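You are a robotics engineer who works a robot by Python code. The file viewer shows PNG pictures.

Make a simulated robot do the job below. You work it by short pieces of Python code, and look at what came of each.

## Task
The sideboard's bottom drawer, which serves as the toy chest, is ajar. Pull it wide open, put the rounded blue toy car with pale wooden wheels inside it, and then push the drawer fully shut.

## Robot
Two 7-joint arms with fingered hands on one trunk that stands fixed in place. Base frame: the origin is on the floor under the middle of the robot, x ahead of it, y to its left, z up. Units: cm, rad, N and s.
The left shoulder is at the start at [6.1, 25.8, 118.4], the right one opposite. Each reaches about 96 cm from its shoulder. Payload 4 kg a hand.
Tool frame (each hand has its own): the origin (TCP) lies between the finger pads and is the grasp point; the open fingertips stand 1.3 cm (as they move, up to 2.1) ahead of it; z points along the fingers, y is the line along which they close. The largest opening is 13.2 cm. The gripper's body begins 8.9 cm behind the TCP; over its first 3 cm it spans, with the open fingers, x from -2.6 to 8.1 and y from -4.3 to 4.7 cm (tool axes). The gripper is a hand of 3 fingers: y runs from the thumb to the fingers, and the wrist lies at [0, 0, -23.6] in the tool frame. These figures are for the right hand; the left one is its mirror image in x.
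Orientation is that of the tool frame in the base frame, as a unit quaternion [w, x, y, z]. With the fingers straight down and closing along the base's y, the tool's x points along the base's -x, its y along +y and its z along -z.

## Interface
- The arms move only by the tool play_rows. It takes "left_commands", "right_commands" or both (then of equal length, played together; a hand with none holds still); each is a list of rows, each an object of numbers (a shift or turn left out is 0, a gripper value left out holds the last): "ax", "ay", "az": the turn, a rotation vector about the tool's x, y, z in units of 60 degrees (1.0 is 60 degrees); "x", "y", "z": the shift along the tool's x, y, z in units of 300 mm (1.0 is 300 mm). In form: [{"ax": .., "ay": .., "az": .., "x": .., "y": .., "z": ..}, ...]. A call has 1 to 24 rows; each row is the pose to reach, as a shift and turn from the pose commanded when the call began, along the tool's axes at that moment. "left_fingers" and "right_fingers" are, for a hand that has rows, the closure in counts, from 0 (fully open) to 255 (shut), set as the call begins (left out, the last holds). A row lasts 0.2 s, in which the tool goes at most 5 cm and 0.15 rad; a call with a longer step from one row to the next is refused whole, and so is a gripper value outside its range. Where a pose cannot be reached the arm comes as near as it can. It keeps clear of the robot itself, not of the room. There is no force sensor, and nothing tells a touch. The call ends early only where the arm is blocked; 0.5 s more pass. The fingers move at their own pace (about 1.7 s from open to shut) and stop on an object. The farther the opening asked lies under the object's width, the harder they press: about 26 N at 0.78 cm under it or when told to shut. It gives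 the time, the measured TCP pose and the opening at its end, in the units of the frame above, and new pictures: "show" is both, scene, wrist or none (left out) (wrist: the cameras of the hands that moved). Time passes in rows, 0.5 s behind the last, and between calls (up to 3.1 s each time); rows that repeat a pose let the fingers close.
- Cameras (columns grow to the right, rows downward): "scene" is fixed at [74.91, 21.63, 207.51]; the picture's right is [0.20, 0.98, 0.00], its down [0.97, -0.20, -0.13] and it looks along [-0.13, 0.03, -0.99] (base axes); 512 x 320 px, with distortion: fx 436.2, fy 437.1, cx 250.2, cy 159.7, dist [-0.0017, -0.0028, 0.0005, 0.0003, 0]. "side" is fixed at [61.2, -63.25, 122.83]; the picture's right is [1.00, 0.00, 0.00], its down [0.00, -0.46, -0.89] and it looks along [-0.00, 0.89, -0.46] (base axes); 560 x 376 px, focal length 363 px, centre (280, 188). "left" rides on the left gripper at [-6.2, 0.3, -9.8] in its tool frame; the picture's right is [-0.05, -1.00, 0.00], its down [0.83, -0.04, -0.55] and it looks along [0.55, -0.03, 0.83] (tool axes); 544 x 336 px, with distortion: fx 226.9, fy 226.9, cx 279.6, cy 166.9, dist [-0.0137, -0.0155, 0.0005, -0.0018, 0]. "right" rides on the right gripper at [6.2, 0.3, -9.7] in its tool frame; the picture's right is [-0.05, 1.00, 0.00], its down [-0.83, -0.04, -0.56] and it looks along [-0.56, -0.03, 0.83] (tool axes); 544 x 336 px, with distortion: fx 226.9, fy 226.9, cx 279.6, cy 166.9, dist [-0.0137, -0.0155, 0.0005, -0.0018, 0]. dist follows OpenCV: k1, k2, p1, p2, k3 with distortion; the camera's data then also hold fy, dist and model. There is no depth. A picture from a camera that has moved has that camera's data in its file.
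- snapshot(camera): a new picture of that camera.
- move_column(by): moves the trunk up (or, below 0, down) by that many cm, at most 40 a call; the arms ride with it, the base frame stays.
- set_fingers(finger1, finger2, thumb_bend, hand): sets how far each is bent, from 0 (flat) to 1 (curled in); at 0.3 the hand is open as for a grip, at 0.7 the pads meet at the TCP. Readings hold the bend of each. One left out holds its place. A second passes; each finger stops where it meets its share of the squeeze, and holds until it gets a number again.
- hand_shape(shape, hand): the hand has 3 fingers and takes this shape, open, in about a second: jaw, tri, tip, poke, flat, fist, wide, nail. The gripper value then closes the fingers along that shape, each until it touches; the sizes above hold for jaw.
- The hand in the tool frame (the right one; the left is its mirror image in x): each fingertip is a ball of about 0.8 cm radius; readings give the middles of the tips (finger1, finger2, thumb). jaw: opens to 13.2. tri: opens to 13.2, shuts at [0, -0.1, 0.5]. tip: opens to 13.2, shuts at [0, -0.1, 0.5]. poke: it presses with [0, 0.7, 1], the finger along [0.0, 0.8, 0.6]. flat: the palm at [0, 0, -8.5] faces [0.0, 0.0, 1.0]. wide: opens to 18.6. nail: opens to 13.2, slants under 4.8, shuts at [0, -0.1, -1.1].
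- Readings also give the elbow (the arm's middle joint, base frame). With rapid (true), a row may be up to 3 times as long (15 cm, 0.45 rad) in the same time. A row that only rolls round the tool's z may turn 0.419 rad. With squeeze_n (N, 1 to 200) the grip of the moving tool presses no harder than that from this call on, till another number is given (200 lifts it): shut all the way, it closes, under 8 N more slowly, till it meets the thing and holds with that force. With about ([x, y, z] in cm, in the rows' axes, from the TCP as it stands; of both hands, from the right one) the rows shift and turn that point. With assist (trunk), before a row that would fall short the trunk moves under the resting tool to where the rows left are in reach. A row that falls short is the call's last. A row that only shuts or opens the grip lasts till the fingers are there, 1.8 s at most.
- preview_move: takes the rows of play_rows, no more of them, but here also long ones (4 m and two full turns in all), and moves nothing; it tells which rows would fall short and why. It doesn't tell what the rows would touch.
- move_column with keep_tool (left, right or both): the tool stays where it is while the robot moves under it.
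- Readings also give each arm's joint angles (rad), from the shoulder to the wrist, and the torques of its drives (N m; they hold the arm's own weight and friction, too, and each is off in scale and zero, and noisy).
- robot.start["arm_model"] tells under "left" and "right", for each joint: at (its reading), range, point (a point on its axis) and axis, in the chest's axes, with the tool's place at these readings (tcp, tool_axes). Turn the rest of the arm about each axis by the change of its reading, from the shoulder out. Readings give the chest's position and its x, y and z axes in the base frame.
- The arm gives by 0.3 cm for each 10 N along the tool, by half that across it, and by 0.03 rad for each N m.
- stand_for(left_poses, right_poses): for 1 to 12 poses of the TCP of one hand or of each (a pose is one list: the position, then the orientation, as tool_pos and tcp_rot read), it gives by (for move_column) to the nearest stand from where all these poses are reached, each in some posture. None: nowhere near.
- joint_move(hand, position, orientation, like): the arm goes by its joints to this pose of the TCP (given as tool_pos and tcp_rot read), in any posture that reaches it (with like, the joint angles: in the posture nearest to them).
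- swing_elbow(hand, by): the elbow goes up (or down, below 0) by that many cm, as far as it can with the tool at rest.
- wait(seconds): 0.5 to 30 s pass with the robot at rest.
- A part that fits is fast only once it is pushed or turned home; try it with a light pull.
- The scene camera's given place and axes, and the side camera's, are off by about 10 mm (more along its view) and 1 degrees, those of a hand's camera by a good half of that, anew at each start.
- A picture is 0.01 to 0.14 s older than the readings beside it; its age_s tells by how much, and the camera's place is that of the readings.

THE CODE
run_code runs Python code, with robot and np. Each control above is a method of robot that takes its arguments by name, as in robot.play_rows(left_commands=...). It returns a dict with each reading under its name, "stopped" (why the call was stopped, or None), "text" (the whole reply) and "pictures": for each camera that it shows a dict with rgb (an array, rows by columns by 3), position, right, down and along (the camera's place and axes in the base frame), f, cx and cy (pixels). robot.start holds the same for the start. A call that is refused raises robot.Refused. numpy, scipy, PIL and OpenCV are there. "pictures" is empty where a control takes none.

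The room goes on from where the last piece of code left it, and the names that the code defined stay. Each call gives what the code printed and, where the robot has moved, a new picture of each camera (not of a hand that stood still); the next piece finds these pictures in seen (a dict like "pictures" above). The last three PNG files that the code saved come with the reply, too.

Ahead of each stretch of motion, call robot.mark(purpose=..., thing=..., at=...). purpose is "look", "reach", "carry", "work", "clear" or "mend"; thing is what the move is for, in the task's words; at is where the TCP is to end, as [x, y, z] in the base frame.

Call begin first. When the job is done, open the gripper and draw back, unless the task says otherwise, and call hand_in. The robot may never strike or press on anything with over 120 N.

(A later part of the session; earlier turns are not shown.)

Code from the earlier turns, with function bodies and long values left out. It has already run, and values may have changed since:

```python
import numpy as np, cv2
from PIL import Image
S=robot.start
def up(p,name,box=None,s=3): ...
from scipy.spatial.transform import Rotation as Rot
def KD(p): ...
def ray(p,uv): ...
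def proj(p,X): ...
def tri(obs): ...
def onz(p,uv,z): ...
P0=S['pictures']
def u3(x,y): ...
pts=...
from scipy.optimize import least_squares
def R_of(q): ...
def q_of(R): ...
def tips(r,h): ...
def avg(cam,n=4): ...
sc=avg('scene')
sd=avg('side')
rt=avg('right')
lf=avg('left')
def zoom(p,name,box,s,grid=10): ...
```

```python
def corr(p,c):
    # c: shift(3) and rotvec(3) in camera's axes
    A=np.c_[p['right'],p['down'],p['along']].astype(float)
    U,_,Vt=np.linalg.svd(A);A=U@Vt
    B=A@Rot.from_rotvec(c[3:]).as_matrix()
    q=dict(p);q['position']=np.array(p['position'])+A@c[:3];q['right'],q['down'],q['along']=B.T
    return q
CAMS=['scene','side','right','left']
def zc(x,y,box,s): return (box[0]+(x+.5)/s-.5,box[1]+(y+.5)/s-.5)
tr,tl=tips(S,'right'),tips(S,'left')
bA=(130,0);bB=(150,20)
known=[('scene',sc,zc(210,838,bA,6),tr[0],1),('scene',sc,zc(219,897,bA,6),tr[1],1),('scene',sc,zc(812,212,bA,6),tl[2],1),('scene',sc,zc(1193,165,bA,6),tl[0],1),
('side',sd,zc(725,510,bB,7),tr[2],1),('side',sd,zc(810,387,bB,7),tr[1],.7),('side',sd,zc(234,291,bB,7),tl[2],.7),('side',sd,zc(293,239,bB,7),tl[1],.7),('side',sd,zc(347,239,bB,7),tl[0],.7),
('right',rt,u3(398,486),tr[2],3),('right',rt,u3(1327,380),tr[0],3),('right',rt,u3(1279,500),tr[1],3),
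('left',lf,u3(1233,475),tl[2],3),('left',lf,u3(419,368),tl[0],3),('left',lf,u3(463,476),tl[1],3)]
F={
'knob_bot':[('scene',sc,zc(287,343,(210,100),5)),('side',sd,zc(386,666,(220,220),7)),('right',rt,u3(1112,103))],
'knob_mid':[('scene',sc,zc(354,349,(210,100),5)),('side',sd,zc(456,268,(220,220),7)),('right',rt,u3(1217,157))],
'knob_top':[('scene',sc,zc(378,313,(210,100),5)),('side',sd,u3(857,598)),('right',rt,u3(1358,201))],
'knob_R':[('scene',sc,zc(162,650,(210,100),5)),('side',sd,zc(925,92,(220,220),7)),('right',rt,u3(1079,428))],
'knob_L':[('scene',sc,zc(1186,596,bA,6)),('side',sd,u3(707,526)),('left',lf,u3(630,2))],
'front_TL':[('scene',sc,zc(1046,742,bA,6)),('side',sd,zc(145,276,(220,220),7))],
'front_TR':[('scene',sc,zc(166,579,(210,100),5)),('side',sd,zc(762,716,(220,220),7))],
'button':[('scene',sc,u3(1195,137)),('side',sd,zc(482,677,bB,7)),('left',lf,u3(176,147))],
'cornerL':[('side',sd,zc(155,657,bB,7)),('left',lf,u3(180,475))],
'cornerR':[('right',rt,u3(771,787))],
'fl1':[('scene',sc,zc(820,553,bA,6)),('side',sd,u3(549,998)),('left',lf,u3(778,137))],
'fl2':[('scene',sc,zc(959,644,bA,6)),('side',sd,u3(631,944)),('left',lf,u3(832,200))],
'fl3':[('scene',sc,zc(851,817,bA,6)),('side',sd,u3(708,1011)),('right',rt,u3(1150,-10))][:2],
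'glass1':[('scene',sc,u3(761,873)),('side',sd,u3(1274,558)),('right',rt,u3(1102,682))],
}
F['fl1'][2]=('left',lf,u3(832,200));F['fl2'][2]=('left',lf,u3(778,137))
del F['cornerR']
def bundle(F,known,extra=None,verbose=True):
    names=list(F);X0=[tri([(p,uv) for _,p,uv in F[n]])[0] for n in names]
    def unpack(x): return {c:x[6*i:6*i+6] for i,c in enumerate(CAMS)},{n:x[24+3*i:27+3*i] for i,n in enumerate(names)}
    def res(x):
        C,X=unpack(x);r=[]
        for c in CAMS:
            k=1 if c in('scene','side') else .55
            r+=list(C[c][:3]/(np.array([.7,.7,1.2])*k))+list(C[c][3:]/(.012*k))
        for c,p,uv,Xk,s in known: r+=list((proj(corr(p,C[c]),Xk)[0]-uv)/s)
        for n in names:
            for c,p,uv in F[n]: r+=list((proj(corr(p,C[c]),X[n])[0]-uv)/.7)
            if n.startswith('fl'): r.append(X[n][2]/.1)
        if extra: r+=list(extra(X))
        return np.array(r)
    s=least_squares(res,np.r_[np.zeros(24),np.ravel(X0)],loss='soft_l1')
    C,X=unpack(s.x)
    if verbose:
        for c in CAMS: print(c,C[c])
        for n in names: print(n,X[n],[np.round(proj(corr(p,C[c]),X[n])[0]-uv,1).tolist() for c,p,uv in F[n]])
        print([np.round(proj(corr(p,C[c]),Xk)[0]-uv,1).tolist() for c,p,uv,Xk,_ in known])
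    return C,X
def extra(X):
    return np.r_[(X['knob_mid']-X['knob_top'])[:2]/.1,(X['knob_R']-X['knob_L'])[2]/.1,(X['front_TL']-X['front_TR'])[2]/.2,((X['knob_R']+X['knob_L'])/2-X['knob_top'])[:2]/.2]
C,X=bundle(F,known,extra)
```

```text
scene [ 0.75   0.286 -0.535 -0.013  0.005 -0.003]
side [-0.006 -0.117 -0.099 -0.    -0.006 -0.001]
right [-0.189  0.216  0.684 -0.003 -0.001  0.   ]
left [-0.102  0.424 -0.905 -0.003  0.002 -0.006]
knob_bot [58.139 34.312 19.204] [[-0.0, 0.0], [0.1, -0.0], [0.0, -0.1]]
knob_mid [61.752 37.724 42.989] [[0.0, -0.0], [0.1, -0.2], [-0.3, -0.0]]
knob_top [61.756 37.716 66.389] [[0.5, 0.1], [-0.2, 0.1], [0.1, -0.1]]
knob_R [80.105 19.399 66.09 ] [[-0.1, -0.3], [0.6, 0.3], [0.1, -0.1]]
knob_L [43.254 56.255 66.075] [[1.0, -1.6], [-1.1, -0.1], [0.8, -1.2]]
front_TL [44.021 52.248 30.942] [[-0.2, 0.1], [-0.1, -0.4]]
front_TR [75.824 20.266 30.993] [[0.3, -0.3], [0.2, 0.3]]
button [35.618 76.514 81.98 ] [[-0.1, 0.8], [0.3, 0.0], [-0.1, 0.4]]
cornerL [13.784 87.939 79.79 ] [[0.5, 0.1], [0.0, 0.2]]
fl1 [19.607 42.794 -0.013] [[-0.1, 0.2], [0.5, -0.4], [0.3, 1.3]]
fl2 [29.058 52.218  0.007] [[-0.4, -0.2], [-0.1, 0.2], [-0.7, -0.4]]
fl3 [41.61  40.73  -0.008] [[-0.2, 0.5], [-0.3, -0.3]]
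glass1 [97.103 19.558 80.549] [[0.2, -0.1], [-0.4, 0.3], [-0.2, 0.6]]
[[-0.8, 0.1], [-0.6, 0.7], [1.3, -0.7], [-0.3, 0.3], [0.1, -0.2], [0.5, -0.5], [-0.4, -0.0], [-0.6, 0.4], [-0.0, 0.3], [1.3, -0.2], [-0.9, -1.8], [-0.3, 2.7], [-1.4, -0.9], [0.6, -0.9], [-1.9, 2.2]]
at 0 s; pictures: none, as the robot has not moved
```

```python
U=np.array([1,1,0])/2**.5;V=np.array([-1,1,0])/2**.5;Z=np.array([0,0,1.])
def uvz(X): return np.array(X)@np.c_[U,V,Z]
def W(u,v,z): return u*U+v*V+z*Z
for n in X: print(n,uvz(X[n]))
csc,csd,crt=corr(sc,C['scene']),corr(sd,C['side']),corr(rt,C['right'])
print('base',[uvz(onz(csc,zc(*a,bA,6),z)) for a,z in [((573,490),20),((540,565),20),((470,620),20),((100,700),20),((480,680),5)]])
print('base',[onz(csc,zc(*a,bA,6),z) for a,z in [((573,490),20),((540,565),20),((470,620),20),((100,700),20),((480,680),5)]])
zoom(sc,'a.png',(225,220,295,315),12);zoom(rt,'b.png',(340,160,430,280),10)
def Rtool(z,y):
    z=np.array(z,float);z/=np.linalg.norm(z);y=np.array(y,float);y=y-z*(y@z);y/=np.linalg.norm(y);return np.c_[np.cross(y,z),y,z]
def pose(p,R): return [float(a) for a in p]+[float(a) for a in q_of(R)]
def sf(h,poses):
    r=robot.stand_for(**{h+'_poses':[pose(*a) for a in poses]});return r
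d=np.radians
for h in('left','right'):
  for pitch in(15,30,45,60,75):
    z=U*np.cos(d(pitch))-Z*np.sin(d(pitch))
    for sy in(1,-1):
        R=Rtool(z,sy*V)
        r=sf(h,[(W(66,-17,19.3),R)]); r2=sf(h,[(W(66,-17,19.3),R),(W(50,-17,19.3),R),(W(36,-17,19.3),R)])
        print(h,pitch,sy,r['text'][:150],'|',r2['text'][:150])
```

```text
knob_bot [ 65.373 -16.848  19.204]
knob_mid [ 70.34  -16.99   42.989]
knob_top [ 70.337 -16.999  66.389]
knob_R [ 70.36  -42.926  66.09 ]
knob_L [70.364  9.193 66.075]
front_TL [68.073  5.817 30.942]
front_TR [ 67.945 -39.286  30.993]
button [79.289 28.918 81.98 ]
cornerL [71.929 52.435 79.79 ]
fl1 [44.124 16.396 -0.013]
fl2 [57.471 16.377  0.007]
fl3 [58.224 -0.622 -0.008]
glass1 [ 82.492 -54.833  80.549]
base [array([28.668,  5.201, 20.   ]), array([29.811, -0.863, 20.   ]), array([27.839, -7.142, 20.   ]), array([  8.635, -27.05 ,  20.   ]), array([27.933, -8.293,  5.   ])]
base [array([16.593, 23.949, 20.   ]), array([21.69, 20.47, 20.  ]), array([24.735, 14.635, 20.   ]), array([ 25.233, -13.021,  20.   ]), array([25.616, 13.887,  5.   ])]
left 15 1 by: None | by: None
left 15 -1 by: None | by: None
left 30 1 by: -20.0 | by: None
left 30 -1 by: -20.0 | by: None
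left 45 1 by: -20.0 | by: None
left 45 -1 by: -20.0 | by: None
left 60 1 by: -20.0 | by: None
left 60 -1 by: -20.0 | by: None
left 75 1 by: -20.0 | by: -20.0
left 75 -1 by: -20.0 | by: None
right 15 1 by: None | by: None
right 15 -1 by: None | by: None
right 30 1 by: None | by: None
right 30 -1 by: None | by: None
right 45 1 by: None | by: None
right 45 -1 by: None | by: None
right 60 1 by: None | by: None
right 60 -1 by: None | by: None
right 75 1 by: None | by: None
right 75 -1 by: None | by: None
at 0 s; pictures: scene, side, a.png, b.png
```

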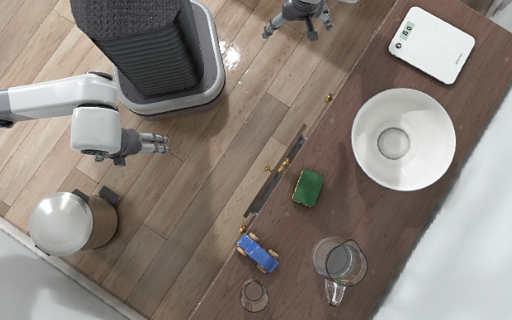

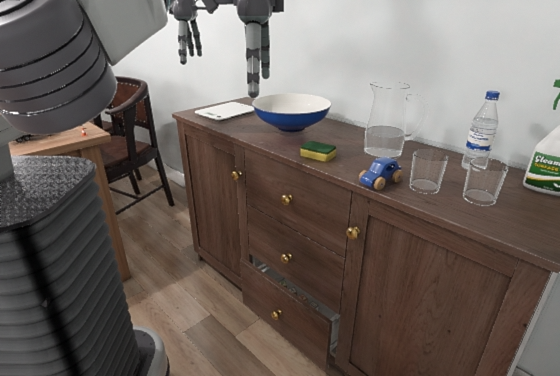

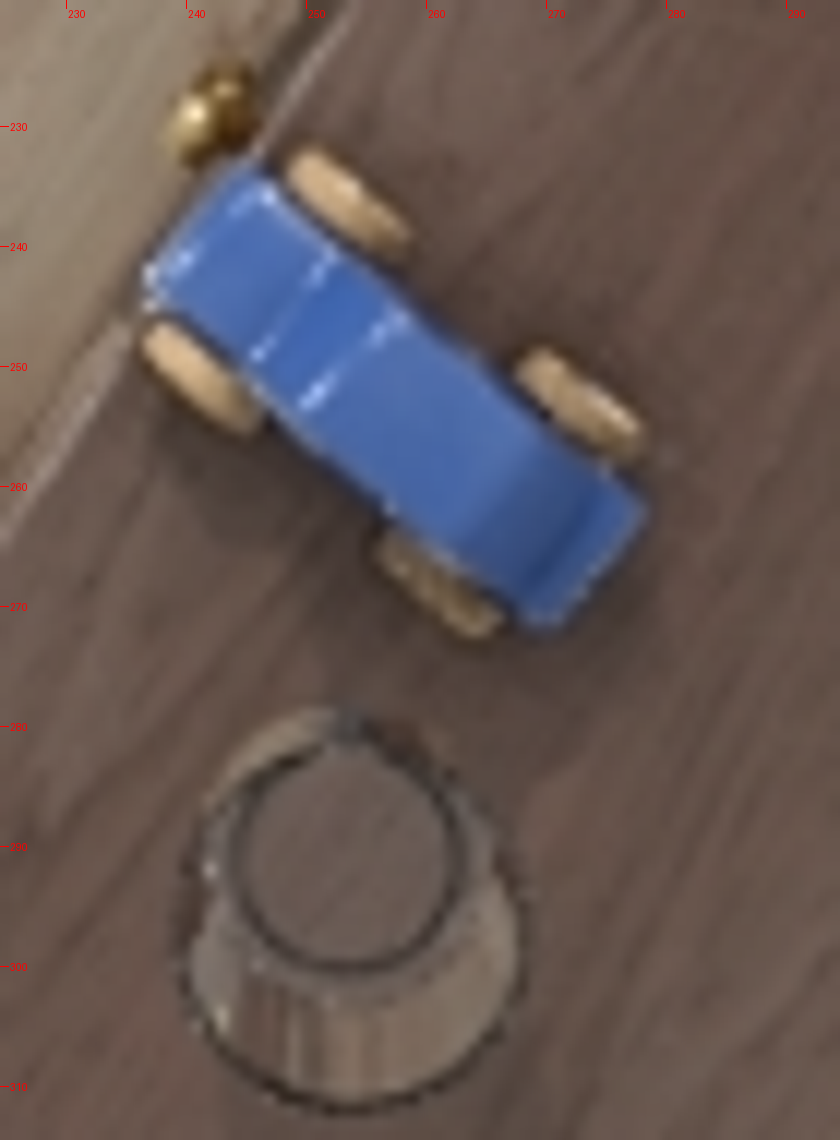

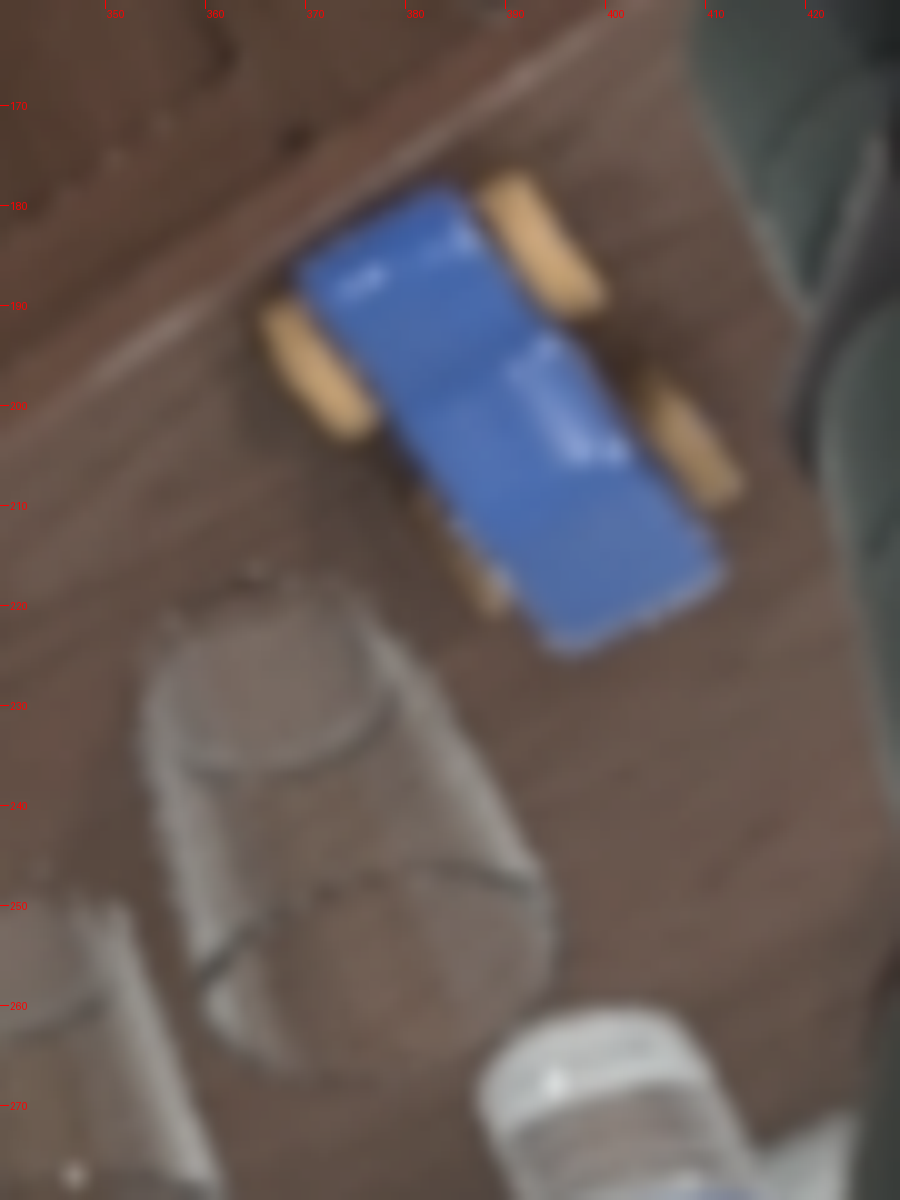

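```python
bC=(225,220);bD=(340,130);bE=(340,160)
for nm,o in {'hubFR':[(csc,zc(190,392,bC,12)),(csd,zc(461,598,bD,11))],'hubRR':[(csc,zc(428,602,bC,12)),(csd,zc(652,515,bD,11))],
 'wsR':[(csc,zc(300,412,bC,12)),(csd,zc(470,380,bD,11))],'wsL':[(csc,zc(405,305,bC,12)),(csd,zc(368,345,bD,11))]}.items():
    x,e=tri(o);print(nm,uvz(x),e)
for nm,a,z in [('FLw',(348,198),82),('FRw',(202,378),82),('RLw',(580,402),82),('RRw',(440,587),82),('nL',(243,158),82.5),('nR',(137,298),82.5),('tL',(652,505),82.5),('tR',(542,640),82.5),('gl_top_l',(180,940),89),('gl_top_r',(527,940),89),('gl_b',(352,1112),89)]:
    print(nm,uvz(onz(csc,zc(*a,bC,12),z)))
print('edge',[uvz(onz(csc,u3(*a),80)) for a in[(1130,98),(900,445),(600,910)]],'back',[uvz(onz(csc,u3(*a),80)) for a in[(1400,470),(1120,940)]])
for h in('left','right'):
  for pitch in(20,30,45,60,75,90):
    z=U*np.cos(d(pitch))-Z*np.sin(d(pitch))
    print(h,pitch,[sf(h,[(W(77.5,-45,84),Rtool(z,sy*V))])['by'] for sy in(1,-1)])
for pitch in(30,40,50,60,70,80):
    z=U*np.cos(d(pitch))-Z*np.sin(d(pitch))
    for sy in(1,-1):
        R=Rtool(z,sy*V)
        print(pitch,sy,[(u,sf('left',[(W(u,-17,19.3),R)])['by']) for u in(73,66,55,48,44,40,36)])
```

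```text
hubFR [ 73.396 -47.885  81.865] [0.014 0.014]
hubRR [ 80.702 -48.725  81.778] [0.141 0.141]
wsR [ 75.512 -46.383  86.147] [0.174 0.174]
wsL [ 76.257 -43.146  85.802] [0.088 0.088]
FLw [ 74.028 -42.06   82.   ]
FRw [ 73.455 -47.46   82.   ]
RLw [ 81.217 -42.997  82.   ]
RRw [ 80.797 -48.387  82.   ]
nL [ 71.422 -42.635  82.5  ]
nR [ 71.135 -46.725  82.5  ]
tL [ 83.875 -44.028  82.5  ]
tR [ 83.408 -48.039  82.5  ]
gl_top_l [ 79.53  -57.291  89.   ]
gl_top_r [ 85.916 -53.075  89.   ]
gl_b [ 84.709 -58.254  89.   ]
edge [array([71.643, 30.075, 80.   ]), array([ 71.362, -13.119,  80.   ]), array([ 71.648, -66.197,  80.   ])] back [array([113.962,  12.132,  80.   ]), array([114.238, -41.376,  80.   ])]
left 20 [-20.0, -10.0]
left 30 [-10.0, -20.0]
left 45 [-20.0, -20.0]
left 60 [-20.0, -20.0]
left 75 [-20.0, -20.0]
left 90 [None, None]
right 20 [-20.0, -20.0]
right 30 [-20.0, -20.0]
right 45 [None, None]
right 60 [None, None]
right 75 [None, None]
right 90 [None, None]
30 1 [(73, None), (66, -20.0), (55, -20.0), (48, None), (44, -20.0), (40, None), (36, None)]
30 -1 [(73, None), (66, -20.0), (55, -20.0), (48, None), (44, None), (40, None), (36, None)]
40 1 [(73, -20.0), (66, -20.0), (55, -20.0), (48, -20.0), (44, -20.0), (40, None), (36, None)]
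40 -1 [(73, -20.0), (66, -20.0), (55, -20.0), (48, -20.0), (44, -20.0), (40, None), (36, None)]
50 1 [(73, -20.0), (66, -20.0), (55, -20.0), (48, -20.0), (44, -20.0), (40, -20.0), (36, None)]
50 -1 [(73, -20.0), (66, -20.0), (55, -20.0), (48, -20.0), (44, -20.0), (40, None), (36, None)]
60 1 [(73, -20.0), (66, -20.0), (55, -20.0), (48, -20.0), (44, -20.0), (40, -20.0), (36, None)]
60 -1 [(73, -20.0), (66, -20.0), (55, -20.0), (48, -20.0), (44, -20.0), (40, None), (36, None)]
70 1 [(73, -20.0), (66, -20.0), (55, -20.0), (48, -20.0), (44, -20.0), (40, -20.0), (36, -20.0)]
70 -1 [(73, -20.0), (66, -20.0), (55, -20.0), (48, -20.0), (44, -20.0), (40, -20.0), (36, None)]
80 1 [(73, -20.0), (66, -20.0), (55, -20.0), (48, -20.0), (44, -20.0), (40, -20.0), (36, -20.0)]
80 -1 [(73, -20.0), (66, -20.0), (55, -20.0), (48, -20.0), (44, -20.0), (40, -20.0), (36, -20.0)]
at 0 s; pictures: scene, side
```

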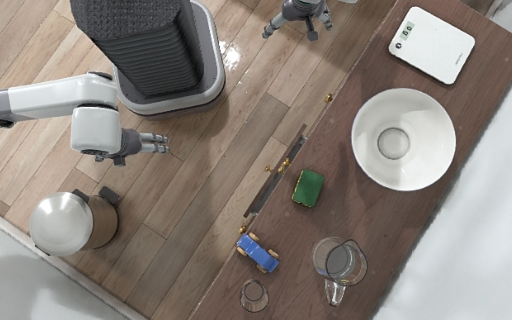

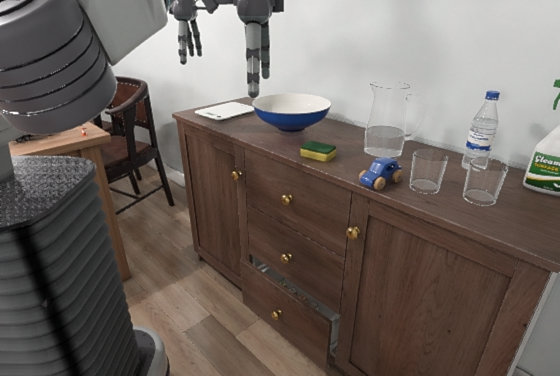

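```python
from scipy.spatial.transform import Slerp
clf=corr(lf,C['left'])
x,e=tri([(csd,u3(331,405)),(clf,u3(470,650))]);print('table corner?',x,e)
for z in(70,75): print(onz(csd,u3(331,405),z),onz(clf,u3(957,940),z),onz(clf,u3(480,650),z))
print('leg',onz(csd,u3(380,840),0),onz(clf,u3(655,385),0))
cur={h:(np.array(S[h+'_tool_pos']),R_of(S[h+'_tcp_rot'])) for h in('left','right')}
def rows_from(p0,R0,poses):
    out=[]
    for p,R in poses:
        s=R0.T@(np.array(p)-p0)/30;a=Rot.from_matrix(R0.T@R).as_rotvec()/(np.pi/3)
        out.append(dict(x=float(s[0]),y=float(s[1]),z=float(s[2]),ax=float(a[0]),ay=float(a[1]),az=float(a[2])))
    return out
def RP(pitch,yaw=0,sy=1):
    Ry=Rot.from_rotvec(Z*d(yaw)).as_matrix()
    return Ry@Rtool(U*np.cos(d(pitch))-Z*np.sin(d(pitch)),sy*V)
r=robot.preview_move(left_commands=rows_from(*cur['left'],[(W(56,-10,60),RP(60)),(W(66,-17,19.3),RP(45))]));print(r['text'])
for pitch in(35,45,52):
  for yaw in(-15,0,15,30):
    print(pitch,yaw,[(u,sf('left',[(W(u,-17,19.3),RP(pitch,yaw))])['by']) for u in(71,46,43,40,37)])
```

```text
table corner? [-8.069 74.69  74.828] [0.194 0.194]
[-15.379  88.925  70.   ] [-74.249  17.267  70.   ] [-12.983  76.991  70.   ]
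[-8.153 74.56  75.   ] [-62.641  19.827  75.   ] [-7.532 73.55  75.   ]
leg [-16.333  74.247   0.   ] [-14.616  74.859   0.   ]
left hand would fall short: row 1, 2 (row 1: joint 1, 2 at its end (1 is at the shoulder); short by 8.1 cm and 0.157 rad; the last pose is in reach with the trunk moved by -20.0 cm; with assist the robot looks for a place from which the rows are in reach)
left fingertips at the last pose, as now bent (base frame): [[54.1, 40.8, 20.0], [52.9, 39.6, 18.3], [64.0, 29.6, 19.2]]
35 -15 [(71, None), (46, -20.0), (43, None), (40, None), (37, None)]
35 0 [(71, -20.0), (46, -20.0), (43, -20.0), (40, None), (37, None)]
35 15 [(71, None), (46, -20.0), (43, -20.0), (40, -20.0), (37, None)]
35 30 [(71, None), (46, None), (43, None), (40, None), (37, None)]
45 -15 [(71, -20.0), (46, -20.0), (43, None), (40, None), (37, None)]
45 0 [(71, -20.0), (46, -20.0), (43, -20.0), (40, None), (37, None)]
45 15 [(71, -20.0), (46, -20.0), (43, -20.0), (40, -20.0), (37, -20.0)]
45 30 [(71, None), (46, -20.0), (43, -20.0), (40, -20.0), (37, -20.0)]
52 -15 [(71, -20.0), (46, -20.0), (43, -20.0), (40, None), (37, None)]
52 0 [(71, -20.0), (46, -20.0), (43, -20.0), (40, -20.0), (37, None)]
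52 15 [(71, -20.0), (46, -20.0), (43, -20.0), (40, -20.0), (37, -20.0)]
52 30 [(71, None), (46, -20.0), (43, -20.0), (40, -20.0), (37, -20.0)]
at 0 s; pictures: scene, side
```

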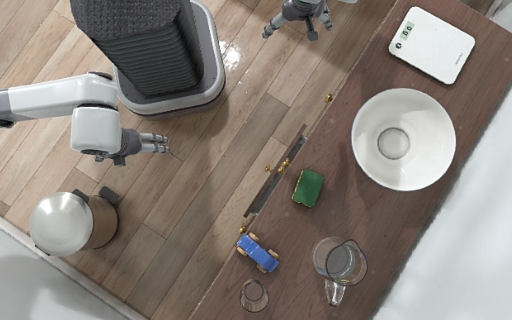

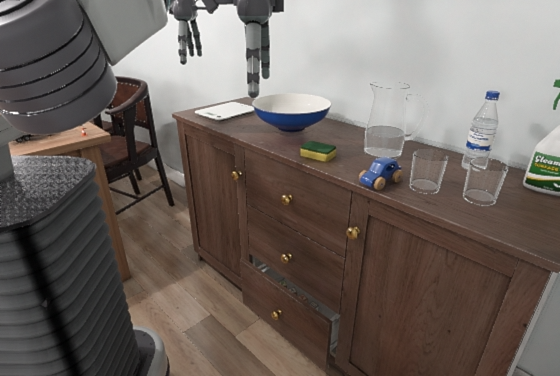

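```python
def upd(r):
    global last
    last=r
    for h in('left','right'):
        if h+'_tool_pos' in r: cur[h]=(np.array(r[h+'_tool_pos']),R_of(r[h+'_tcp_rot']))
robot.mark(purpose='reach',thing="the bottom drawer's knob",at=[58.6,34.6,19.3])
r=robot.move_column(by=-20);upd(r);print(r['text'])
```

```text
time_s: 3.0
left_tool_pos: [34.55, 42.31, 89.32]
left_tcp_rot: [0.002, -0.002, 1.0, -0.003]
left_opening: 13.19
left_shape: jaw
left_bend: [0.3, 0.3, 0.3]
left_fingertips: [[-1.23, 7.41, 0.5], [1.21, 7.38, 0.5], [-0.01, -7.45, 0.37]]
left_joint angles: [-1.122, 1.143, 2.224, 2.267, -1.134, 2.007, -1.194]
left_joint torques: [0.6, -0.61, 5.97, -4.09, 0.68, -0.15, 0.06]
left_elbow: [4.85, 57.73, 96.08]
right_tool_pos: [56.32, -0.5, 91.1]
right_tcp_rot: [0.002, 0.0, 1.0, 0.001]
right_opening: 13.19
right_shape: jaw
right_bend: [0.3, 0.3, 0.3]
right_fingertips: [[1.19, 7.41, 0.5], [-1.24, 7.38, 0.42], [-0.01, -7.48, 0.43]]
right_joint angles: [2.164, 0.346, -1.094, 1.915, 1.843, -2.007, 0.082]
right_joint torques: [14.75, -1.43, 7.93, -2.33, -0.99, -0.21, 0.35]
right_elbow: [48.9, -34.65, 98.5]
trunk travel left (down, up): [-1.8, 44.4]
chest position: [13.28, 0.12, 95.37]
chest axes: [[0.8787, -0.0007, -0.4774], [-0.0001, 1.0, -0.0016], [0.4774, 0.0014, 0.8787]]
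at 3 s; pictures: scene, right, left, side
```

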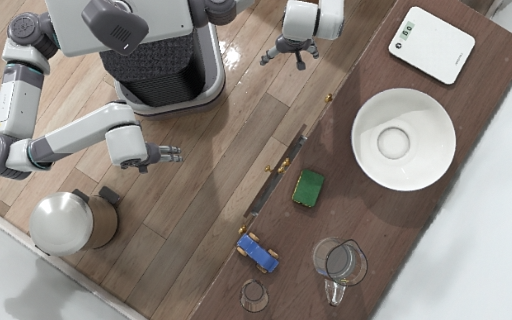

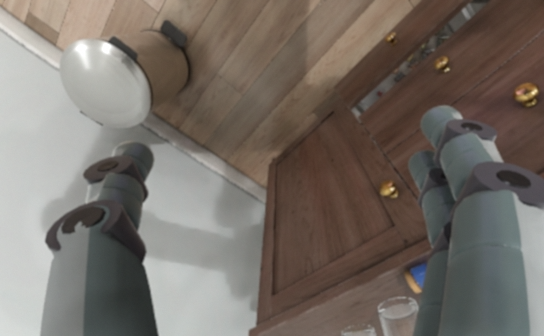

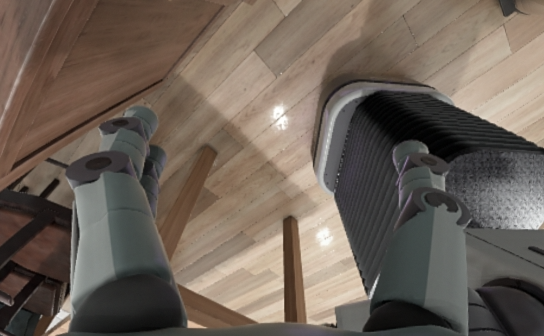

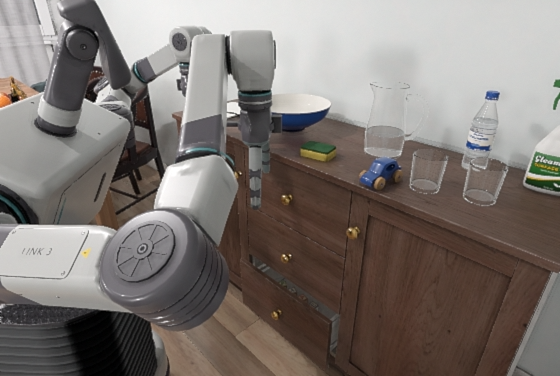

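```python
from scipy.interpolate import PchipInterpolator, CubicSpline
from scipy.spatial.transform import RotationSpline
rt2=seen['right']
def path(start,wps,vmax=4.2,wmax=.125,ease=True,n=None):
    P=[start]+list(wps)
    ps=np.array([p for p,_ in P],float);Rs=Rot.from_matrix([R for _,R in P])
    seg=[max(np.linalg.norm(ps[i+1]-ps[i])/vmax,(Rs[i].inv()*Rs[i+1]).magnitude()/wmax,1e-3) for i in range(len(P)-1)]
    t=np.r_[0,np.cumsum(seg)]
    fp=PchipInterpolator(t,ps)
    rv=(Rs[0].inv()*Rs).as_rotvec();fr=PchipInterpolator(t,rv)
    T=np.linspace(0,t[-1],600);pp=fp(T);RR=Rs[0]*Rot.from_rotvec(fr(T))
    c=np.r_[0,np.cumsum(np.maximum(np.linalg.norm(np.diff(pp,axis=0),axis=1)/vmax,(RR[:-1].inv()*RR[1:]).magnitude()/wmax)+1e-9)]
    L=c[-1]
    if n is None: n=int(np.ceil(L+(1.6 if ease else 0)))
    w=np.ones(n)
    if ease and n>=4: w[0]=.45;w[1]=.85;w[-1]=.35;w[-2]=.75
    s=np.cumsum(w)/w.sum()*L;tt=np.interp(s,c,T)
    return [(fp(a),(Rs[0]*Rot.from_rotvec(fr(a))).as_matrix()) for a in tt]
cmd={h:cur[h] for h in cur}
def prev(poses,h='left'):
    r=robot.preview_move(**{h+'_commands':rows_from(*cmd[h],poses)});return r['text'].split('\n')[0]
def play(poses,h='left',fingers=None,**kw):
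    a={h+'_commands':rows_from(*cmd[h],poses)}
    if fingers is not None: a[h+'_fingers']=fingers
    r=robot.play_rows(**a,**kw);upd(r)
    short=r['stopped'] is not None
    cmd[h]=cur[h] if short else poses[-1]
    e=cur[h][0]-poses[-1][0]
    print('stopped',r['stopped'],'| uvz',uvz(cur[h][0]),'err',uvz(e),'rot err',round(Rot.from_matrix(poses[-1][1].T@cur[h][1]).magnitude(),3),'open',r[h+'_opening'],'\n q',r[h+'_joint angles'],'tq',r[h+'_joint torques'],'elbow',uvz(r[h+'_elbow']),'chest',r['chest position'])
    extra=[l for l in r['text'].split('\n') if ':' not in l or not l.startswith(('left_','right_','time','trunk travel','chest'))]
    if extra: print(extra)
    return r
AM=S['arm_model']
def fk(h,q,r=None):
    r=r or last;m=AM[h];Rc=np.array(r['chest axes']).T;pc=np.array(r['chest position'])
    T=np.eye(4);pts=[]
    for i in range(7):
        a=np.array(m['axis'][i]);a/=np.linalg.norm(a);p=np.array(m['point'][i]);pts.append((T@np.r_[p,1])[:3])
        R=Rot.from_rotvec(a*(q[i]-m['at'][i])).as_matrix();A=np.eye(4);A[:3,:3]=R;A[:3,3]=p-R@p;T=T@A
    tcp=(T@np.r_[m['tcp'],1])[:3];Rt=T[:3,:3]@np.array(m['tool_axes']).T
    return pc+Rc@tcp,Rc@Rt,pc+np.array(pts)@Rc.T
print(fk('left',last['left_joint angles'])[0],fk('right',last['right_joint angles'])[0]);print(uvz(fk('left',last['left_joint angles'])[2]));print(uvz(fk('right',last['right_joint angles'])[2]))
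for pitch,yaw in[(45,0),(45,10),(50,10),(40,10),(45,15)]:
    Rk=RP(pitch,yaw);K=W(66,-16.9,19.3)
    pa=path(cmd['left'],[(W(55,-6,58),RP(72,yaw-15)),(K-9*Rk[:,2],Rk)],vmax=12,wmax=.4)
    full=pa+[(K,Rk)]+[(W(u,-16.9,19.3),Rk) for u in(60,55,50,47,45,43,41,39,37,35)]
    print(pitch,yaw,len(pa),prev(full))
```

```text
[34.343 42.092 89.692] [55.93  -0.736 91.497]
[[ 24.609   1.353  93.712]
 [ 29.815   6.556  93.709]
 [ 33.39   16.096  93.91 ]
 [ 44.137  37.411  96.161]
 [ 50.816  29.201 102.475]
 [ 53.965   5.616 113.322]
 [ 53.982   5.585 107.822]]
[[ -1.512 -24.739  93.704]
 [ -6.721 -29.939  93.697]
 [ -2.425 -39.136  94.652]
 [ 10.032 -59.279  98.394]
 [ 19.059 -53.292 104.265]
 [ 38.796 -40.02  115.136]
 [ 38.845 -40.033 109.636]]
45 0 8 left hand would fall short: row 3, 4, 6, 7, 8, 9, 10, 11, 12, 13, 14, 15, 16, 17, 18, 19 (row 3: joint 4 at its end (1 is at the shoulder); short by 7.1 cm and 0.14 rad; no clear posture reaches the last pose from here; it does with the tool turned by [-0.227, 0.035, -0.122] rad about the base axes; with assist the robot looks for a place from which the rows are in reach)
45 10 8 left hand would fall short: row 3, 4, 6, 7, 8, 9, 10, 11, 12, 13, 14, 15, 16, 17, 18, 19 (row 3: joint 4 at its end (1 is at the shoulder); short by 8.0 cm and 0.175 rad; no clear posture reaches the last pose from here; it does with the tool turned by [-0.227, 0.0, -0.122] rad about the base axes; with assist the robot looks for a place from which the rows are in reach)
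50 10 8 left hand would fall short: row 3, 4, 6, 7, 8, 9, 10, 11, 12, 13, 14, 15, 16, 17, 18, 19 (row 3: joint 4 at its end (1 is at the shoulder); short by 8.2 cm and 0.192 rad; no clear posture reaches the last pose from here; it does with the tool turned by [-0.227, 0.0, -0.122] rad about the base axes; with assist the robot looks for a place from which the rows are in reach)
40 10 8 left hand would fall short: row 3, 4, 5, 6, 7, 8, 9, 10, 11, 12, 13, 14, 15, 16, 17, 18, 19 (row 3: joint 1, 4 at its end (1 is at the shoulder); short by 7.2 cm and 0.175 rad; no clear posture reaches the last pose from here; it does with the tool turned by [-0.209, 0.157, 0.0] rad about the base axes; with assist the robot looks for a place from which the rows are in reach)
45 15 8 left hand would fall short: row 3, 4, 6, 7, 8, 9, 10, 11, 12, 13, 14, 15, 16, 17, 18, 19 (row 3: joint 4 at its end (1 is at the shoulder); short by 8.3 cm and 0.209 rad; no clear posture reaches the last pose from here; it does with the tool turned by [-0.227, -0.017, -0.122] rad about the base axes; with assist the robot looks for a place from which the rows are in reach)
at 3 s; pictures: scene, side
```

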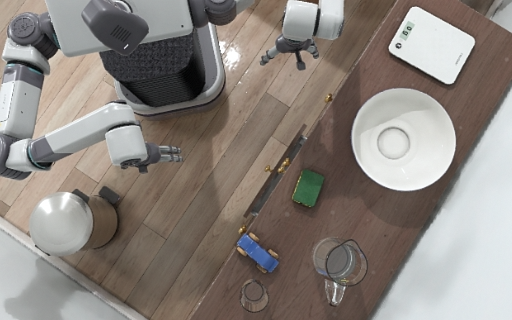

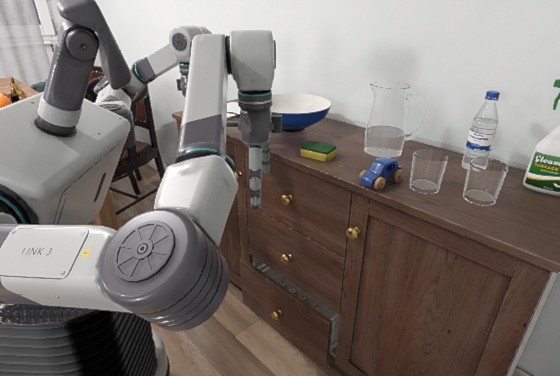

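```python
from scipy.optimize import least_squares
def ik(h,p,R,q0,w=0.02,qref=None):
    lo,hi=np.array(AM[h]['range']).T;q0=np.clip(q0,lo+1e-4,hi-1e-4);qr=q0 if qref is None else qref
    def f(q):
        a,B,_=fk(h,q);return np.r_[a-p,Rot.from_matrix(R.T@B).as_rotvec()*20,w*(q-qr)*10]
    s=least_squares(f,q0,bounds=(lo,hi));return s.x,np.linalg.norm(s.fun[:6])
Rk=RP(45,10);K=W(66,-16.9,19.3)
for mid in[[(W(60,-12,68),RP(80,-25))],[(W(61,-12,70),RP(85,-30)),(W(61,-18,45),RP(62,-5))],[(W(61,-15,75),RP(85,-30)),(W(61,-20,50),RP(65,-10))]]:
    pa=path(cmd['left'],mid+[(K-9*Rk[:,2],Rk)],vmax=9,wmax=.3)
    full=pa+[(K,Rk)]+[(W(u,-16.9,19.3),Rk) for u in(60,55,50,47,45,43,41,39)]
    print(len(pa),prev(full))
    q=np.array(last['left_joint angles'])
    for p,R in full[:len(pa)+3]:
        q,e=ik('left',p,R,q);pts=fk('left',q)[2];print('  ',q,round(e,2),uvz(pts[3]),uvz(pts[5]))
```

```text
10 left hand would fall short: row 8, 9, 10, 11, 12, 13, 14, 15, 16, 17, 18, 19 (row 8: joint 1, 2 at its end (1 is at the shoulder); short by 3.3 cm and 0.07 rad; another posture of the arm reaches the last pose; with assist the robot looks for a place from which the rows are in reach)
   [-1.152  1.205  2.158  2.277 -1.199  1.919 -1.107] 0.0 [46.169 36.382 96.182] [ 55.141   3.016 110.575]
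   [-1.152  1.347  2.014  2.279 -1.339  1.796 -0.928] 0.0 [50.41  33.686 95.416] [ 56.313  -1.753 105.831]
   [-1.152  1.497  1.829  2.258 -1.525  1.642 -0.729] 0.0 [54.347 30.235 94.475] [57.011 -6.724 99.486]
   [-1.152  1.613  1.62   2.241 -1.738  1.469 -0.508] 0.0 [56.953 27.21  93.521] [ 56.383 -10.145  91.799]
   [-1.152  1.736  1.388  2.221 -1.996  1.315 -0.216] 0.0 [59.217 23.793 92.492] [ 54.271 -12.112  83.105]
   [-1.152  1.952  1.153  2.138 -2.263  1.23   0.168] 0.0 [62.08  17.333 91.285] [ 51.576 -14.247  73.968]
   [-1.152  2.288  0.895  1.966 -2.437  1.195  0.629] 0.0 [63.708  6.563 89.932] [ 48.677 -16.464  64.313]
   [-1.152  2.566  0.659  1.776 -2.447  1.054  0.987] 3.05 [62.436 -2.211 89.012] [ 48.539 -16.575  57.178]
   [-1.152  2.566  0.59   1.72  -2.457  0.902  1.078] 8.74 [62.467 -2.03  88.892] [ 50.956 -14.741  55.439]
   [-1.152  2.566  0.562  1.698 -2.456  0.844  1.117] 11.47 [62.479 -1.956 88.848] [ 51.924 -13.983  54.833]
   [-1.152  2.566  0.465  1.548 -2.439  0.631  1.086] 14.96 [62.527 -1.687 88.71 ] [ 57.873 -11.724  52.791]
   [-1.152  2.566  0.485  1.648 -2.46   0.679  1.137] 15.8 [62.517 -1.745 88.737] [ 54.242 -11.603  53.416]
   [-1.152  2.566  0.501  1.726 -2.47   0.71   1.173] 16.84 [62.509 -1.789 88.758] [ 51.426 -11.408  54.143]
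10 left hand would fall short: row 8, 9, 10, 11, 12, 13, 14, 15, 16, 17, 18, 19 (row 8: joint 1, 2 at its end (1 is at the shoulder); short by 3.3 cm and 0.07 rad; another posture of the arm reaches the last pose; with assist the robot looks for a place from which the rows are in reach)
   [-1.152  1.228  2.159  2.259 -1.201  1.937 -1.118] 0.0 [46.866 35.993 96.127] [ 55.631   2.7   110.812]
   [-1.152  1.391  2.015  2.231 -1.334  1.834 -0.971] 0.0 [51.585 32.76  95.306] [ 57.633  -2.476 106.312]
   [-1.152  1.543  1.831  2.183 -1.495  1.684 -0.813] 0.0 [55.414 29.081 94.361] [ 59.128  -7.691 100.042]
   [-1.152  1.656  1.627  2.147 -1.663  1.503 -0.627] 0.0 [57.818 26.02  93.436] [ 59.076 -11.339  92.441]
   [-1.152  1.774  1.413  2.137 -1.912  1.321 -0.322] 0.0 [59.844 22.674 92.475] [ 56.638 -13.601  83.854]
   [-1.152  1.974  1.18   2.087 -2.225  1.217  0.123] 0.0 [62.319 16.595 91.312] [ 53.012 -15.57   74.42 ]
   [-1.152  2.294  0.911  1.94  -2.441  1.185  0.631] 0.0 [63.711  6.336 89.959] [ 49.474 -17.254  64.397]
   [-1.152  2.566  0.666  1.764 -2.458  1.051  1.001] 3.06 [62.433 -2.227 89.023] [ 48.979 -16.925  57.147]
   [-1.152  2.566  0.592  1.716 -2.461  0.901  1.084] 8.76 [62.465 -2.036 88.896] [ 51.114 -14.866  55.433]
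   [-1.152  2.566  0.562  1.698 -2.456  0.844  1.117] 11.47 [62.479 -1.956 88.848] [ 51.924 -13.983  54.833]
   [-1.152  2.566  0.465  1.548 -2.439  0.631  1.086] 14.96 [62.527 -1.687 88.71 ] [ 57.873 -11.724  52.791]
   [-1.152  2.566  0.485  1.648 -2.46   0.679  1.137] 15.8 [62.517 -1.745 88.737] [ 54.242 -11.603  53.416]
   [-1.152  2.566  0.501  1.726 -2.47   0.71   1.173] 16.84 [62.509 -1.789 88.758] [ 51.426 -11.408  54.143]
11 left hand would fall short: row 9, 10, 11, 12, 13, 14, 15, 16, 17, 18, 19, 20 (row 9: joint 1, 2 at its end (1 is at the shoulder); short by 4.3 cm and 0.087 rad; another posture of the arm reaches the last pose; with assist the robot looks for a place from which the rows are in reach)
   [-1.152  1.26   2.189  2.244 -1.187  1.966 -1.091] 0.0 [47.739 35.47  96.131] [ 55.517   2.384 111.816]
   [-1.152  1.468  2.094  2.191 -1.298  1.911 -0.918] 0.0 [53.452 31.087 95.341] [ 57.418  -3.483 109.084]
   [-1.152  1.65   1.959  2.121 -1.44   1.808 -0.764] 0.0 [57.618 26.292 94.478] [ 59.023  -9.667 104.652]
   [-1.152  1.761  1.787  2.087 -1.587  1.651 -0.603] 0.0 [59.68  23.023 93.675] [ 59.168 -14.088  98.219]
   [-1.152  1.824  1.586  2.11  -1.787  1.465 -0.385] 0.0 [60.662 21.077 92.891] [ 57.09  -16.056  90.166]
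   [-1.152  1.931  1.371  2.105 -2.044  1.318 -0.093] 0.0 [61.969 17.787 91.971] [ 54.247 -17.326  81.481]
   [-1.152  2.11   1.139  2.036 -2.296  1.231  0.271] 0.0 [63.34  12.147 90.901] [ 51.418 -18.21   72.334]
   [-1.152  2.396  0.877  1.88  -2.441  1.183  0.697] 0.0 [63.489  2.94  89.705] [ 48.791 -18.962  62.931]
   [-1.152  2.566  0.67   1.752 -2.46   1.03   0.984] 3.87 [62.431 -2.239 89.032] [ 49.354 -17.223  57.131]
   [-1.152  2.566  0.593  1.713 -2.462  0.896  1.078] 9.01 [62.465 -2.039 88.898] [ 51.204 -14.939  55.43 ]
   [-1.152  2.566  0.562  1.698 -2.456  0.844  1.117] 11.47 [62.479 -1.956 88.848] [ 51.924 -13.983  54.833]
   [-1.152  2.566  0.465  1.548 -2.439  0.631  1.086] 14.96 [62.527 -1.687 88.71 ] [ 57.873 -11.724  52.791]
   [-1.152  2.566  0.485  1.648 -2.46   0.679  1.137] 15.8 [62.517 -1.745 88.737] [ 54.242 -11.603  53.416]
   [-1.152  2.566  0.501  1.726 -2.47   0.71   1.173] 16.84 [62.509 -1.789 88.758] [ 51.426 -11.408  54.143]
at 3 s; pictures: scene, side
```

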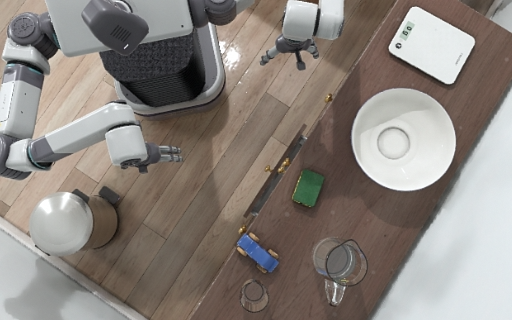

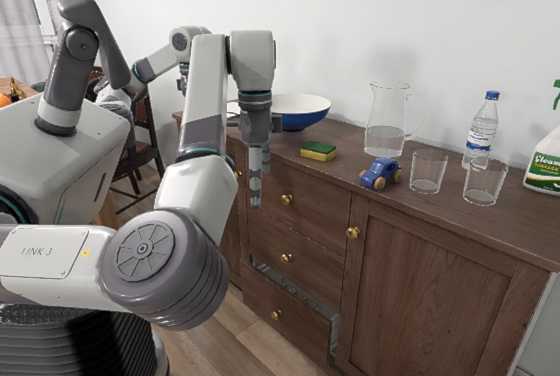

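```python
q0=np.array(last['left_joint angles'])
rng=np.random.default_rng(0);lo,hi=np.array(AM['left']['range']).T
def sols(p,R,n=40):
    out=[]
    for i in range(n):
        q,e=ik('left',p,R,rng.uniform(lo,hi),w=.002)
        if e<.05: out.append(q)
    return sorted(out,key=lambda q:q[2])
for q in sols(K,Rk,40):
    pts=fk('left',q)[2];print(q,uvz(pts[3]))
def sweep(qa,qb,n=11):
    pa,pb=fk('left',qa)[0],fk('left',qb)[0]
    for s in np.linspace(0,1,n):
        p,R,pts=fk('left',qa+(qb-qa)*s)
        hand=np.array([[0,8.4,1.3],[0,-8.4,1.3],[-8.1,0,-10]])@R.T+p
        dl=(pb-pa)/np.linalg.norm(pb-pa)
        print(round(s,1),'tcp',uvz(p),'maxu',round((hand@U).max(),1),'elb',uvz(pts[3]),'wr',uvz(pts[5]),'dev',round(np.linalg.norm(np.cross(p-pa,dl)),1))
```

```text
[ 1.24   0.38  -1.869  0.9   -2.862  1.102  0.828] [51.925 -1.716 69.095]
[ 1.24   0.38  -1.869  0.9   -2.862  1.102  0.828] [51.925 -1.716 69.095]
[ 1.24   0.38  -1.869  0.9   -2.862  1.102  0.828] [51.925 -1.716 69.095]
[ 1.24   0.38  -1.869  0.9   -2.862  1.102  0.828] [51.925 -1.716 69.095]
[ 1.24   0.38  -1.869  0.9   -2.862  1.102  0.828] [51.925 -1.716 69.095]
[ 1.052  0.44  -1.861  0.976  0.089 -1.14  -2.123] [49.555  3.403 66.078]
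[ 0.801  0.392 -1.329  0.905 -0.252 -1.108 -2.352] [44.436  6.267 62.899]
[ 0.775  0.378 -1.267  0.897 -0.294 -1.099 -2.377] [43.735  6.42  62.575]
[ 0.709  0.335 -1.1    0.875 -0.411 -1.071 -2.444] [41.795  6.627 61.779]
[ 0.686  0.316 -1.035  0.866 -0.457 -1.059 -2.47 ] [41.025  6.627 61.501]
[ 0.819  0.412 -0.988  1.016  2.862  1.124  0.44 ] [46.127  6.045 63.764]
[ 0.819  0.412 -0.988  1.016  2.862  1.124  0.44 ] [46.127  6.046 63.764]
[ 0.479 -0.045  0.051  1.135  2.193  0.81  -0.097] [30.689  3.732 59.734]
[ 0.586 -0.336  0.587  0.77  -1.904 -0.522 -2.747] [27.006 -4.153 61.453]
[ 0.631 -0.401  0.792  0.789 -2.14  -0.448 -2.693] [26.531 -6.012 62.177]
[ 0.631 -0.401  0.792  0.789 -2.14  -0.448 -2.693] [26.531 -6.012 62.177]
[ 0.631 -0.401  0.792  0.789 -2.14  -0.448 -2.693] [26.532 -6.012 62.177]
[ 0.631 -0.401  0.792  0.789 -2.14  -0.448 -2.693] [26.532 -6.012 62.177]
[ 1.386 -0.401  2.354  0.787 -1.026  0.455  1.16 ] [ 38.574 -18.064  71.792]
[ 1.386 -0.401  2.354  0.787 -1.026  0.455  1.16 ] [ 38.574 -18.064  71.792]
[ 1.467 -0.363  2.566  1.166  1.264 -0.526 -1.215] [ 40.283 -18.692  73.307]
at 3 s; pictures: none, as the robot has not moved
```

```python
qk=np.array([0.71,0.335,-1.1,0.875,-0.41,-1.07,-2.44])
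for p,R in[(K-12*Rk[:,2],Rk),(W(52,-17,40),RP(55,5)),(W(50,-15,55),RP(65,0))]:
    qg,e=ik('left',p,R,qk);print('goal',qg,e);sweep(q0,qg)
print('car')
for pitch in(40,55):
    for q in sols(W(77.5,-45.3,84),RP(pitch,-7),20): print(pitch,q,uvz(fk('left',q)[2][3]))
```

```text
goal [ 0.563  0.431 -1.067  1.377 -0.436 -1.417 -2.548] 0.0016441701958474766
0.0 tcp [54.048  5.479 89.692] maxu 60.0 elb [44.137 37.411 96.161] wr [ 53.965   5.616 113.322] dev 0.0
0.1 tcp [58.267  0.323 87.795] maxu 64.9 elb [42.278 38.295 93.033] wr [ 59.94    9.628 109.451] dev 5.8
0.2 tcp [64.523 -3.133 86.607] maxu 71.2 elb [40.632 38.582 89.186] wr [ 64.946  13.72  103.165] dev 12.3
0.3 tcp [72.217 -4.175 84.12 ] maxu 77.6 elb [39.289 38.089 84.818] wr [68.475 16.669 94.603] dev 19.0
0.4 tcp [79.618 -3.49  78.34 ] maxu 83.1 elb [38.323 36.686 80.186] wr [70.175 17.303 84.412] dev 25.2
0.5 tcp [84.523 -2.93  68.613] maxu 86.9 elb [37.777 34.326 75.584] wr [69.845 14.88  73.685] dev 29.2
0.6 tcp [85.19  -4.277 56.251] maxu 86.3 elb [37.66  31.049 71.313] wr [67.4    9.373 63.707] dev 29.4
0.7 tcp [81.138 -7.923 43.938] maxu 83.9 elb [37.947 26.986 67.641] wr [62.89   1.552 55.583] dev 24.8
0.8 tcp [ 73.512 -12.603  34.32 ] maxu 77.1 elb [38.589 22.332 64.775] wr [56.572 -7.19  49.88 ] dev 16.6
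0.9 tcp [ 64.771 -16.428  28.871] maxu 68.1 elb [39.523 17.319 62.839] wr [ 49.015 -15.243  46.441] dev 7.3
1.0 tcp [ 57.644 -18.374  27.784] maxu 60.0 elb [40.691 12.178 61.879] wr [ 41.185 -21.276  44.489] dev 0.0
goal [ 0.461  0.641 -1.031  1.988 -0.277 -1.652 -2.735] 0.0028513132999636115
0.0 tcp [54.048  5.479 89.692] maxu 60.0 elb [44.137 37.411 96.161] wr [ 53.965   5.616 113.322] dev 0.0
0.1 tcp [55.993 -1.437 87.285] maxu 62.4 elb [42.931 38.035 93.257] wr [ 58.212   7.656 108.982] dev 5.7
0.2 tcp [59.295 -7.429 86.927] maxu 66.0 elb [41.889 38.219 89.861] wr [ 61.695   9.388 103.352] dev 12.0
0.3 tcp [ 64.411 -11.412  86.997] maxu 70.5 elb [41.061 37.843 86.11 ] wr [64.117 10.172 96.612] dev 17.8
0.4 tcp [ 70.594 -13.223  85.263] maxu 75.5 elb [40.487 36.826 82.178] wr [65.227  9.457 89.165] dev 22.8
0.5 tcp [ 76.056 -13.797  80.08 ] maxu 80.2 elb [40.197 35.132 78.258] wr [64.819  6.934 81.601] dev 26.4
0.6 tcp [ 78.655 -14.511  71.384] maxu 81.5 elb [40.205 32.784 74.547] wr [62.737  2.657 74.585] dev 27.7
0.7 tcp [ 76.85  -16.089  60.797] maxu 78.0 elb [40.512 29.86  71.225] wr [58.9   -2.908 68.699] dev 25.3
0.8 tcp [ 70.533 -17.965  50.79 ] maxu 72.8 elb [41.108 26.478 68.438] wr [53.361 -8.933 64.278] dev 18.9
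0.9 tcp [ 61.32  -18.659  43.499] maxu 63.8 elb [41.979 22.782 66.29 ] wr [ 46.378 -14.371  61.296] dev 9.7
1.0 tcp [ 52.    -17.001  39.998] maxu 53.5 elb [43.111 18.918 64.84 ] wr [ 38.492 -18.183  59.35 ] dev 0.0
goal [ 0.472  0.791 -0.884  2.501  0.028 -1.937 -2.89 ] 0.004047916417666518
0.0 tcp [54.048  5.479 89.692] maxu 60.0 elb [44.137 37.411 96.161] wr [ 53.965   5.616 113.322] dev 0.0
0.1 tcp [53.851 -3.004 87.606] maxu 60.3 elb [43.383 37.844 93.339] wr [ 56.414   6.448 109.111] dev 6.3
0.2 tcp [ 54.411 -10.592  88.973] maxu 61.0 elb [42.809 37.89  90.172] wr [ 58.277   6.842 104.447] dev 13.5
0.3 tcp [ 57.129 -15.853  92.12 ] maxu 63.6 elb [42.446 37.467 86.775] wr [59.43   6.481 99.486] dev 20.0
0.4 tcp [ 62.11  -18.368  94.195] maxu 67.8 elb [42.32  36.522 83.282] wr [59.754  5.143 94.466] dev 24.5
0.5 tcp [ 67.893 -18.995  92.615] maxu 73.0 elb [42.444 35.039 79.842] wr [59.134  2.754 89.679] dev 27.0
0.6 tcp [ 71.979 -19.19   86.471] maxu 75.8 elb [42.823 33.039 76.605] wr [57.465 -0.572 85.422] dev 27.6
0.7 tcp [ 72.027 -19.791  77.015] maxu 73.9 elb [43.45  30.579 73.708] wr [54.668 -4.531 81.935] dev 25.4
0.8 tcp [ 67.181 -20.237  66.942] maxu 69.0 elb [44.315 27.749 71.266] wr [50.734 -8.646 79.333] dev 19.5
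0.9 tcp [ 58.798 -18.996  59.016] maxu 60.9 elb [45.4   24.655 69.366] wr [ 45.762 -12.334  77.564] dev 10.2
1.0 tcp [ 50.    -15.002  54.997] maxu 53.1 elb [46.691 21.413 68.067] wr [ 40.005 -15.002  76.41 ] dev 0.0
car
40 [ 2.64   0.337 -2.248  1.252 -1.799  1.244 -0.001] [ 56.383  -7.403 109.919]
40 [ 2.532  0.447 -2.164  1.613  1.109 -1.379 -2.828] [ 59.138  -5.365 106.417]
40 [ 2.472  0.441 -1.946  1.267 -2.037  1.404 -0.057] [ 59.273  -6.149 105.294]
40 [ 2.267  0.5   -1.612  1.293 -2.281  1.552 -0.149] [61.083 -5.611 99.845]
40 [ 1.779  0.428 -1.172  1.512  0.387 -1.798  3.002] [59.936 -7.37  85.831]
40 [ 1.779  0.428 -1.172  1.512  0.387 -1.798  3.002] [59.936 -7.37  85.831]
40 [ 1.779  0.428 -1.172  1.512  0.387 -1.798  3.002] [59.936 -7.37  85.831]
40 [ 1.405 -0.115 -0.378  1.345 -0.504 -1.719  2.404] [ 46.254 -17.064  75.404]
40 [ 1.485  0.127 -0.349  1.492  2.862  1.818 -0.854] [ 53.234 -12.328  77.642]
40 [ 1.382 -0.357 -0.091  1.297 -0.824 -1.572  2.237] [ 40.008 -20.828  76.117]
40 [ 1.385 -0.401 -0.035  1.29  -0.881 -1.541  2.212] [ 38.897 -21.464  76.515]
40 [ 1.385 -0.401 -0.035  1.29  -0.881 -1.541  2.212] [ 38.897 -21.464  76.515]
40 [ 1.356 -0.401  0.157  1.591  2.243  1.557 -1.27 ] [ 39.05  -20.833  75.604]
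40 [ 1.356 -0.401  0.157  1.591  2.243  1.557 -1.27 ] [ 39.05  -20.833  75.605]
55 [ 2.745  0.22  -2.566  1.087 -1.182  1.091 -0.306] [ 53.473  -8.99  112.738]
55 [ 2.735  0.233 -2.538  1.085 -1.21   1.105 -0.3  ] [ 53.808  -8.82  112.454]
55 [ 2.583  0.369 -2.174  1.073 -1.549  1.287 -0.267] [ 57.423  -7.182 108.285]
55 [ 2.52   0.404 -2.043  1.074 -1.66   1.349 -0.269] [ 58.409  -6.829 106.617]
55 [ 2.414  0.445 -1.833  1.079 -1.829  1.444 -0.284] [ 59.648  -6.504 103.849]
55 [ 1.575  0.016 -0.154  1.321  2.862  1.922 -0.975] [ 52.058 -15.658  80.48 ]
55 [ 1.548 -0.239 -0.146  1.173 -0.489 -1.823  2.289] [ 45.101 -20.764  80.172]
55 [ 1.558 -0.337 -0.002  1.146 -0.651 -1.766  2.216] [ 42.728 -22.297  80.902]
55 [ 1.572 -0.401  0.099  1.131 -0.758 -1.723  2.174] [ 41.209 -23.229  81.614]
55 [ 1.572 -0.401  0.099  1.131 -0.758 -1.723  2.174] [ 41.209 -23.229  81.614]
55 [ 1.543 -0.401  0.314  1.42   2.267  1.743 -1.313] [ 41.492 -22.653  80.527]
at 3 s; pictures: none, as the robot has not moved
```

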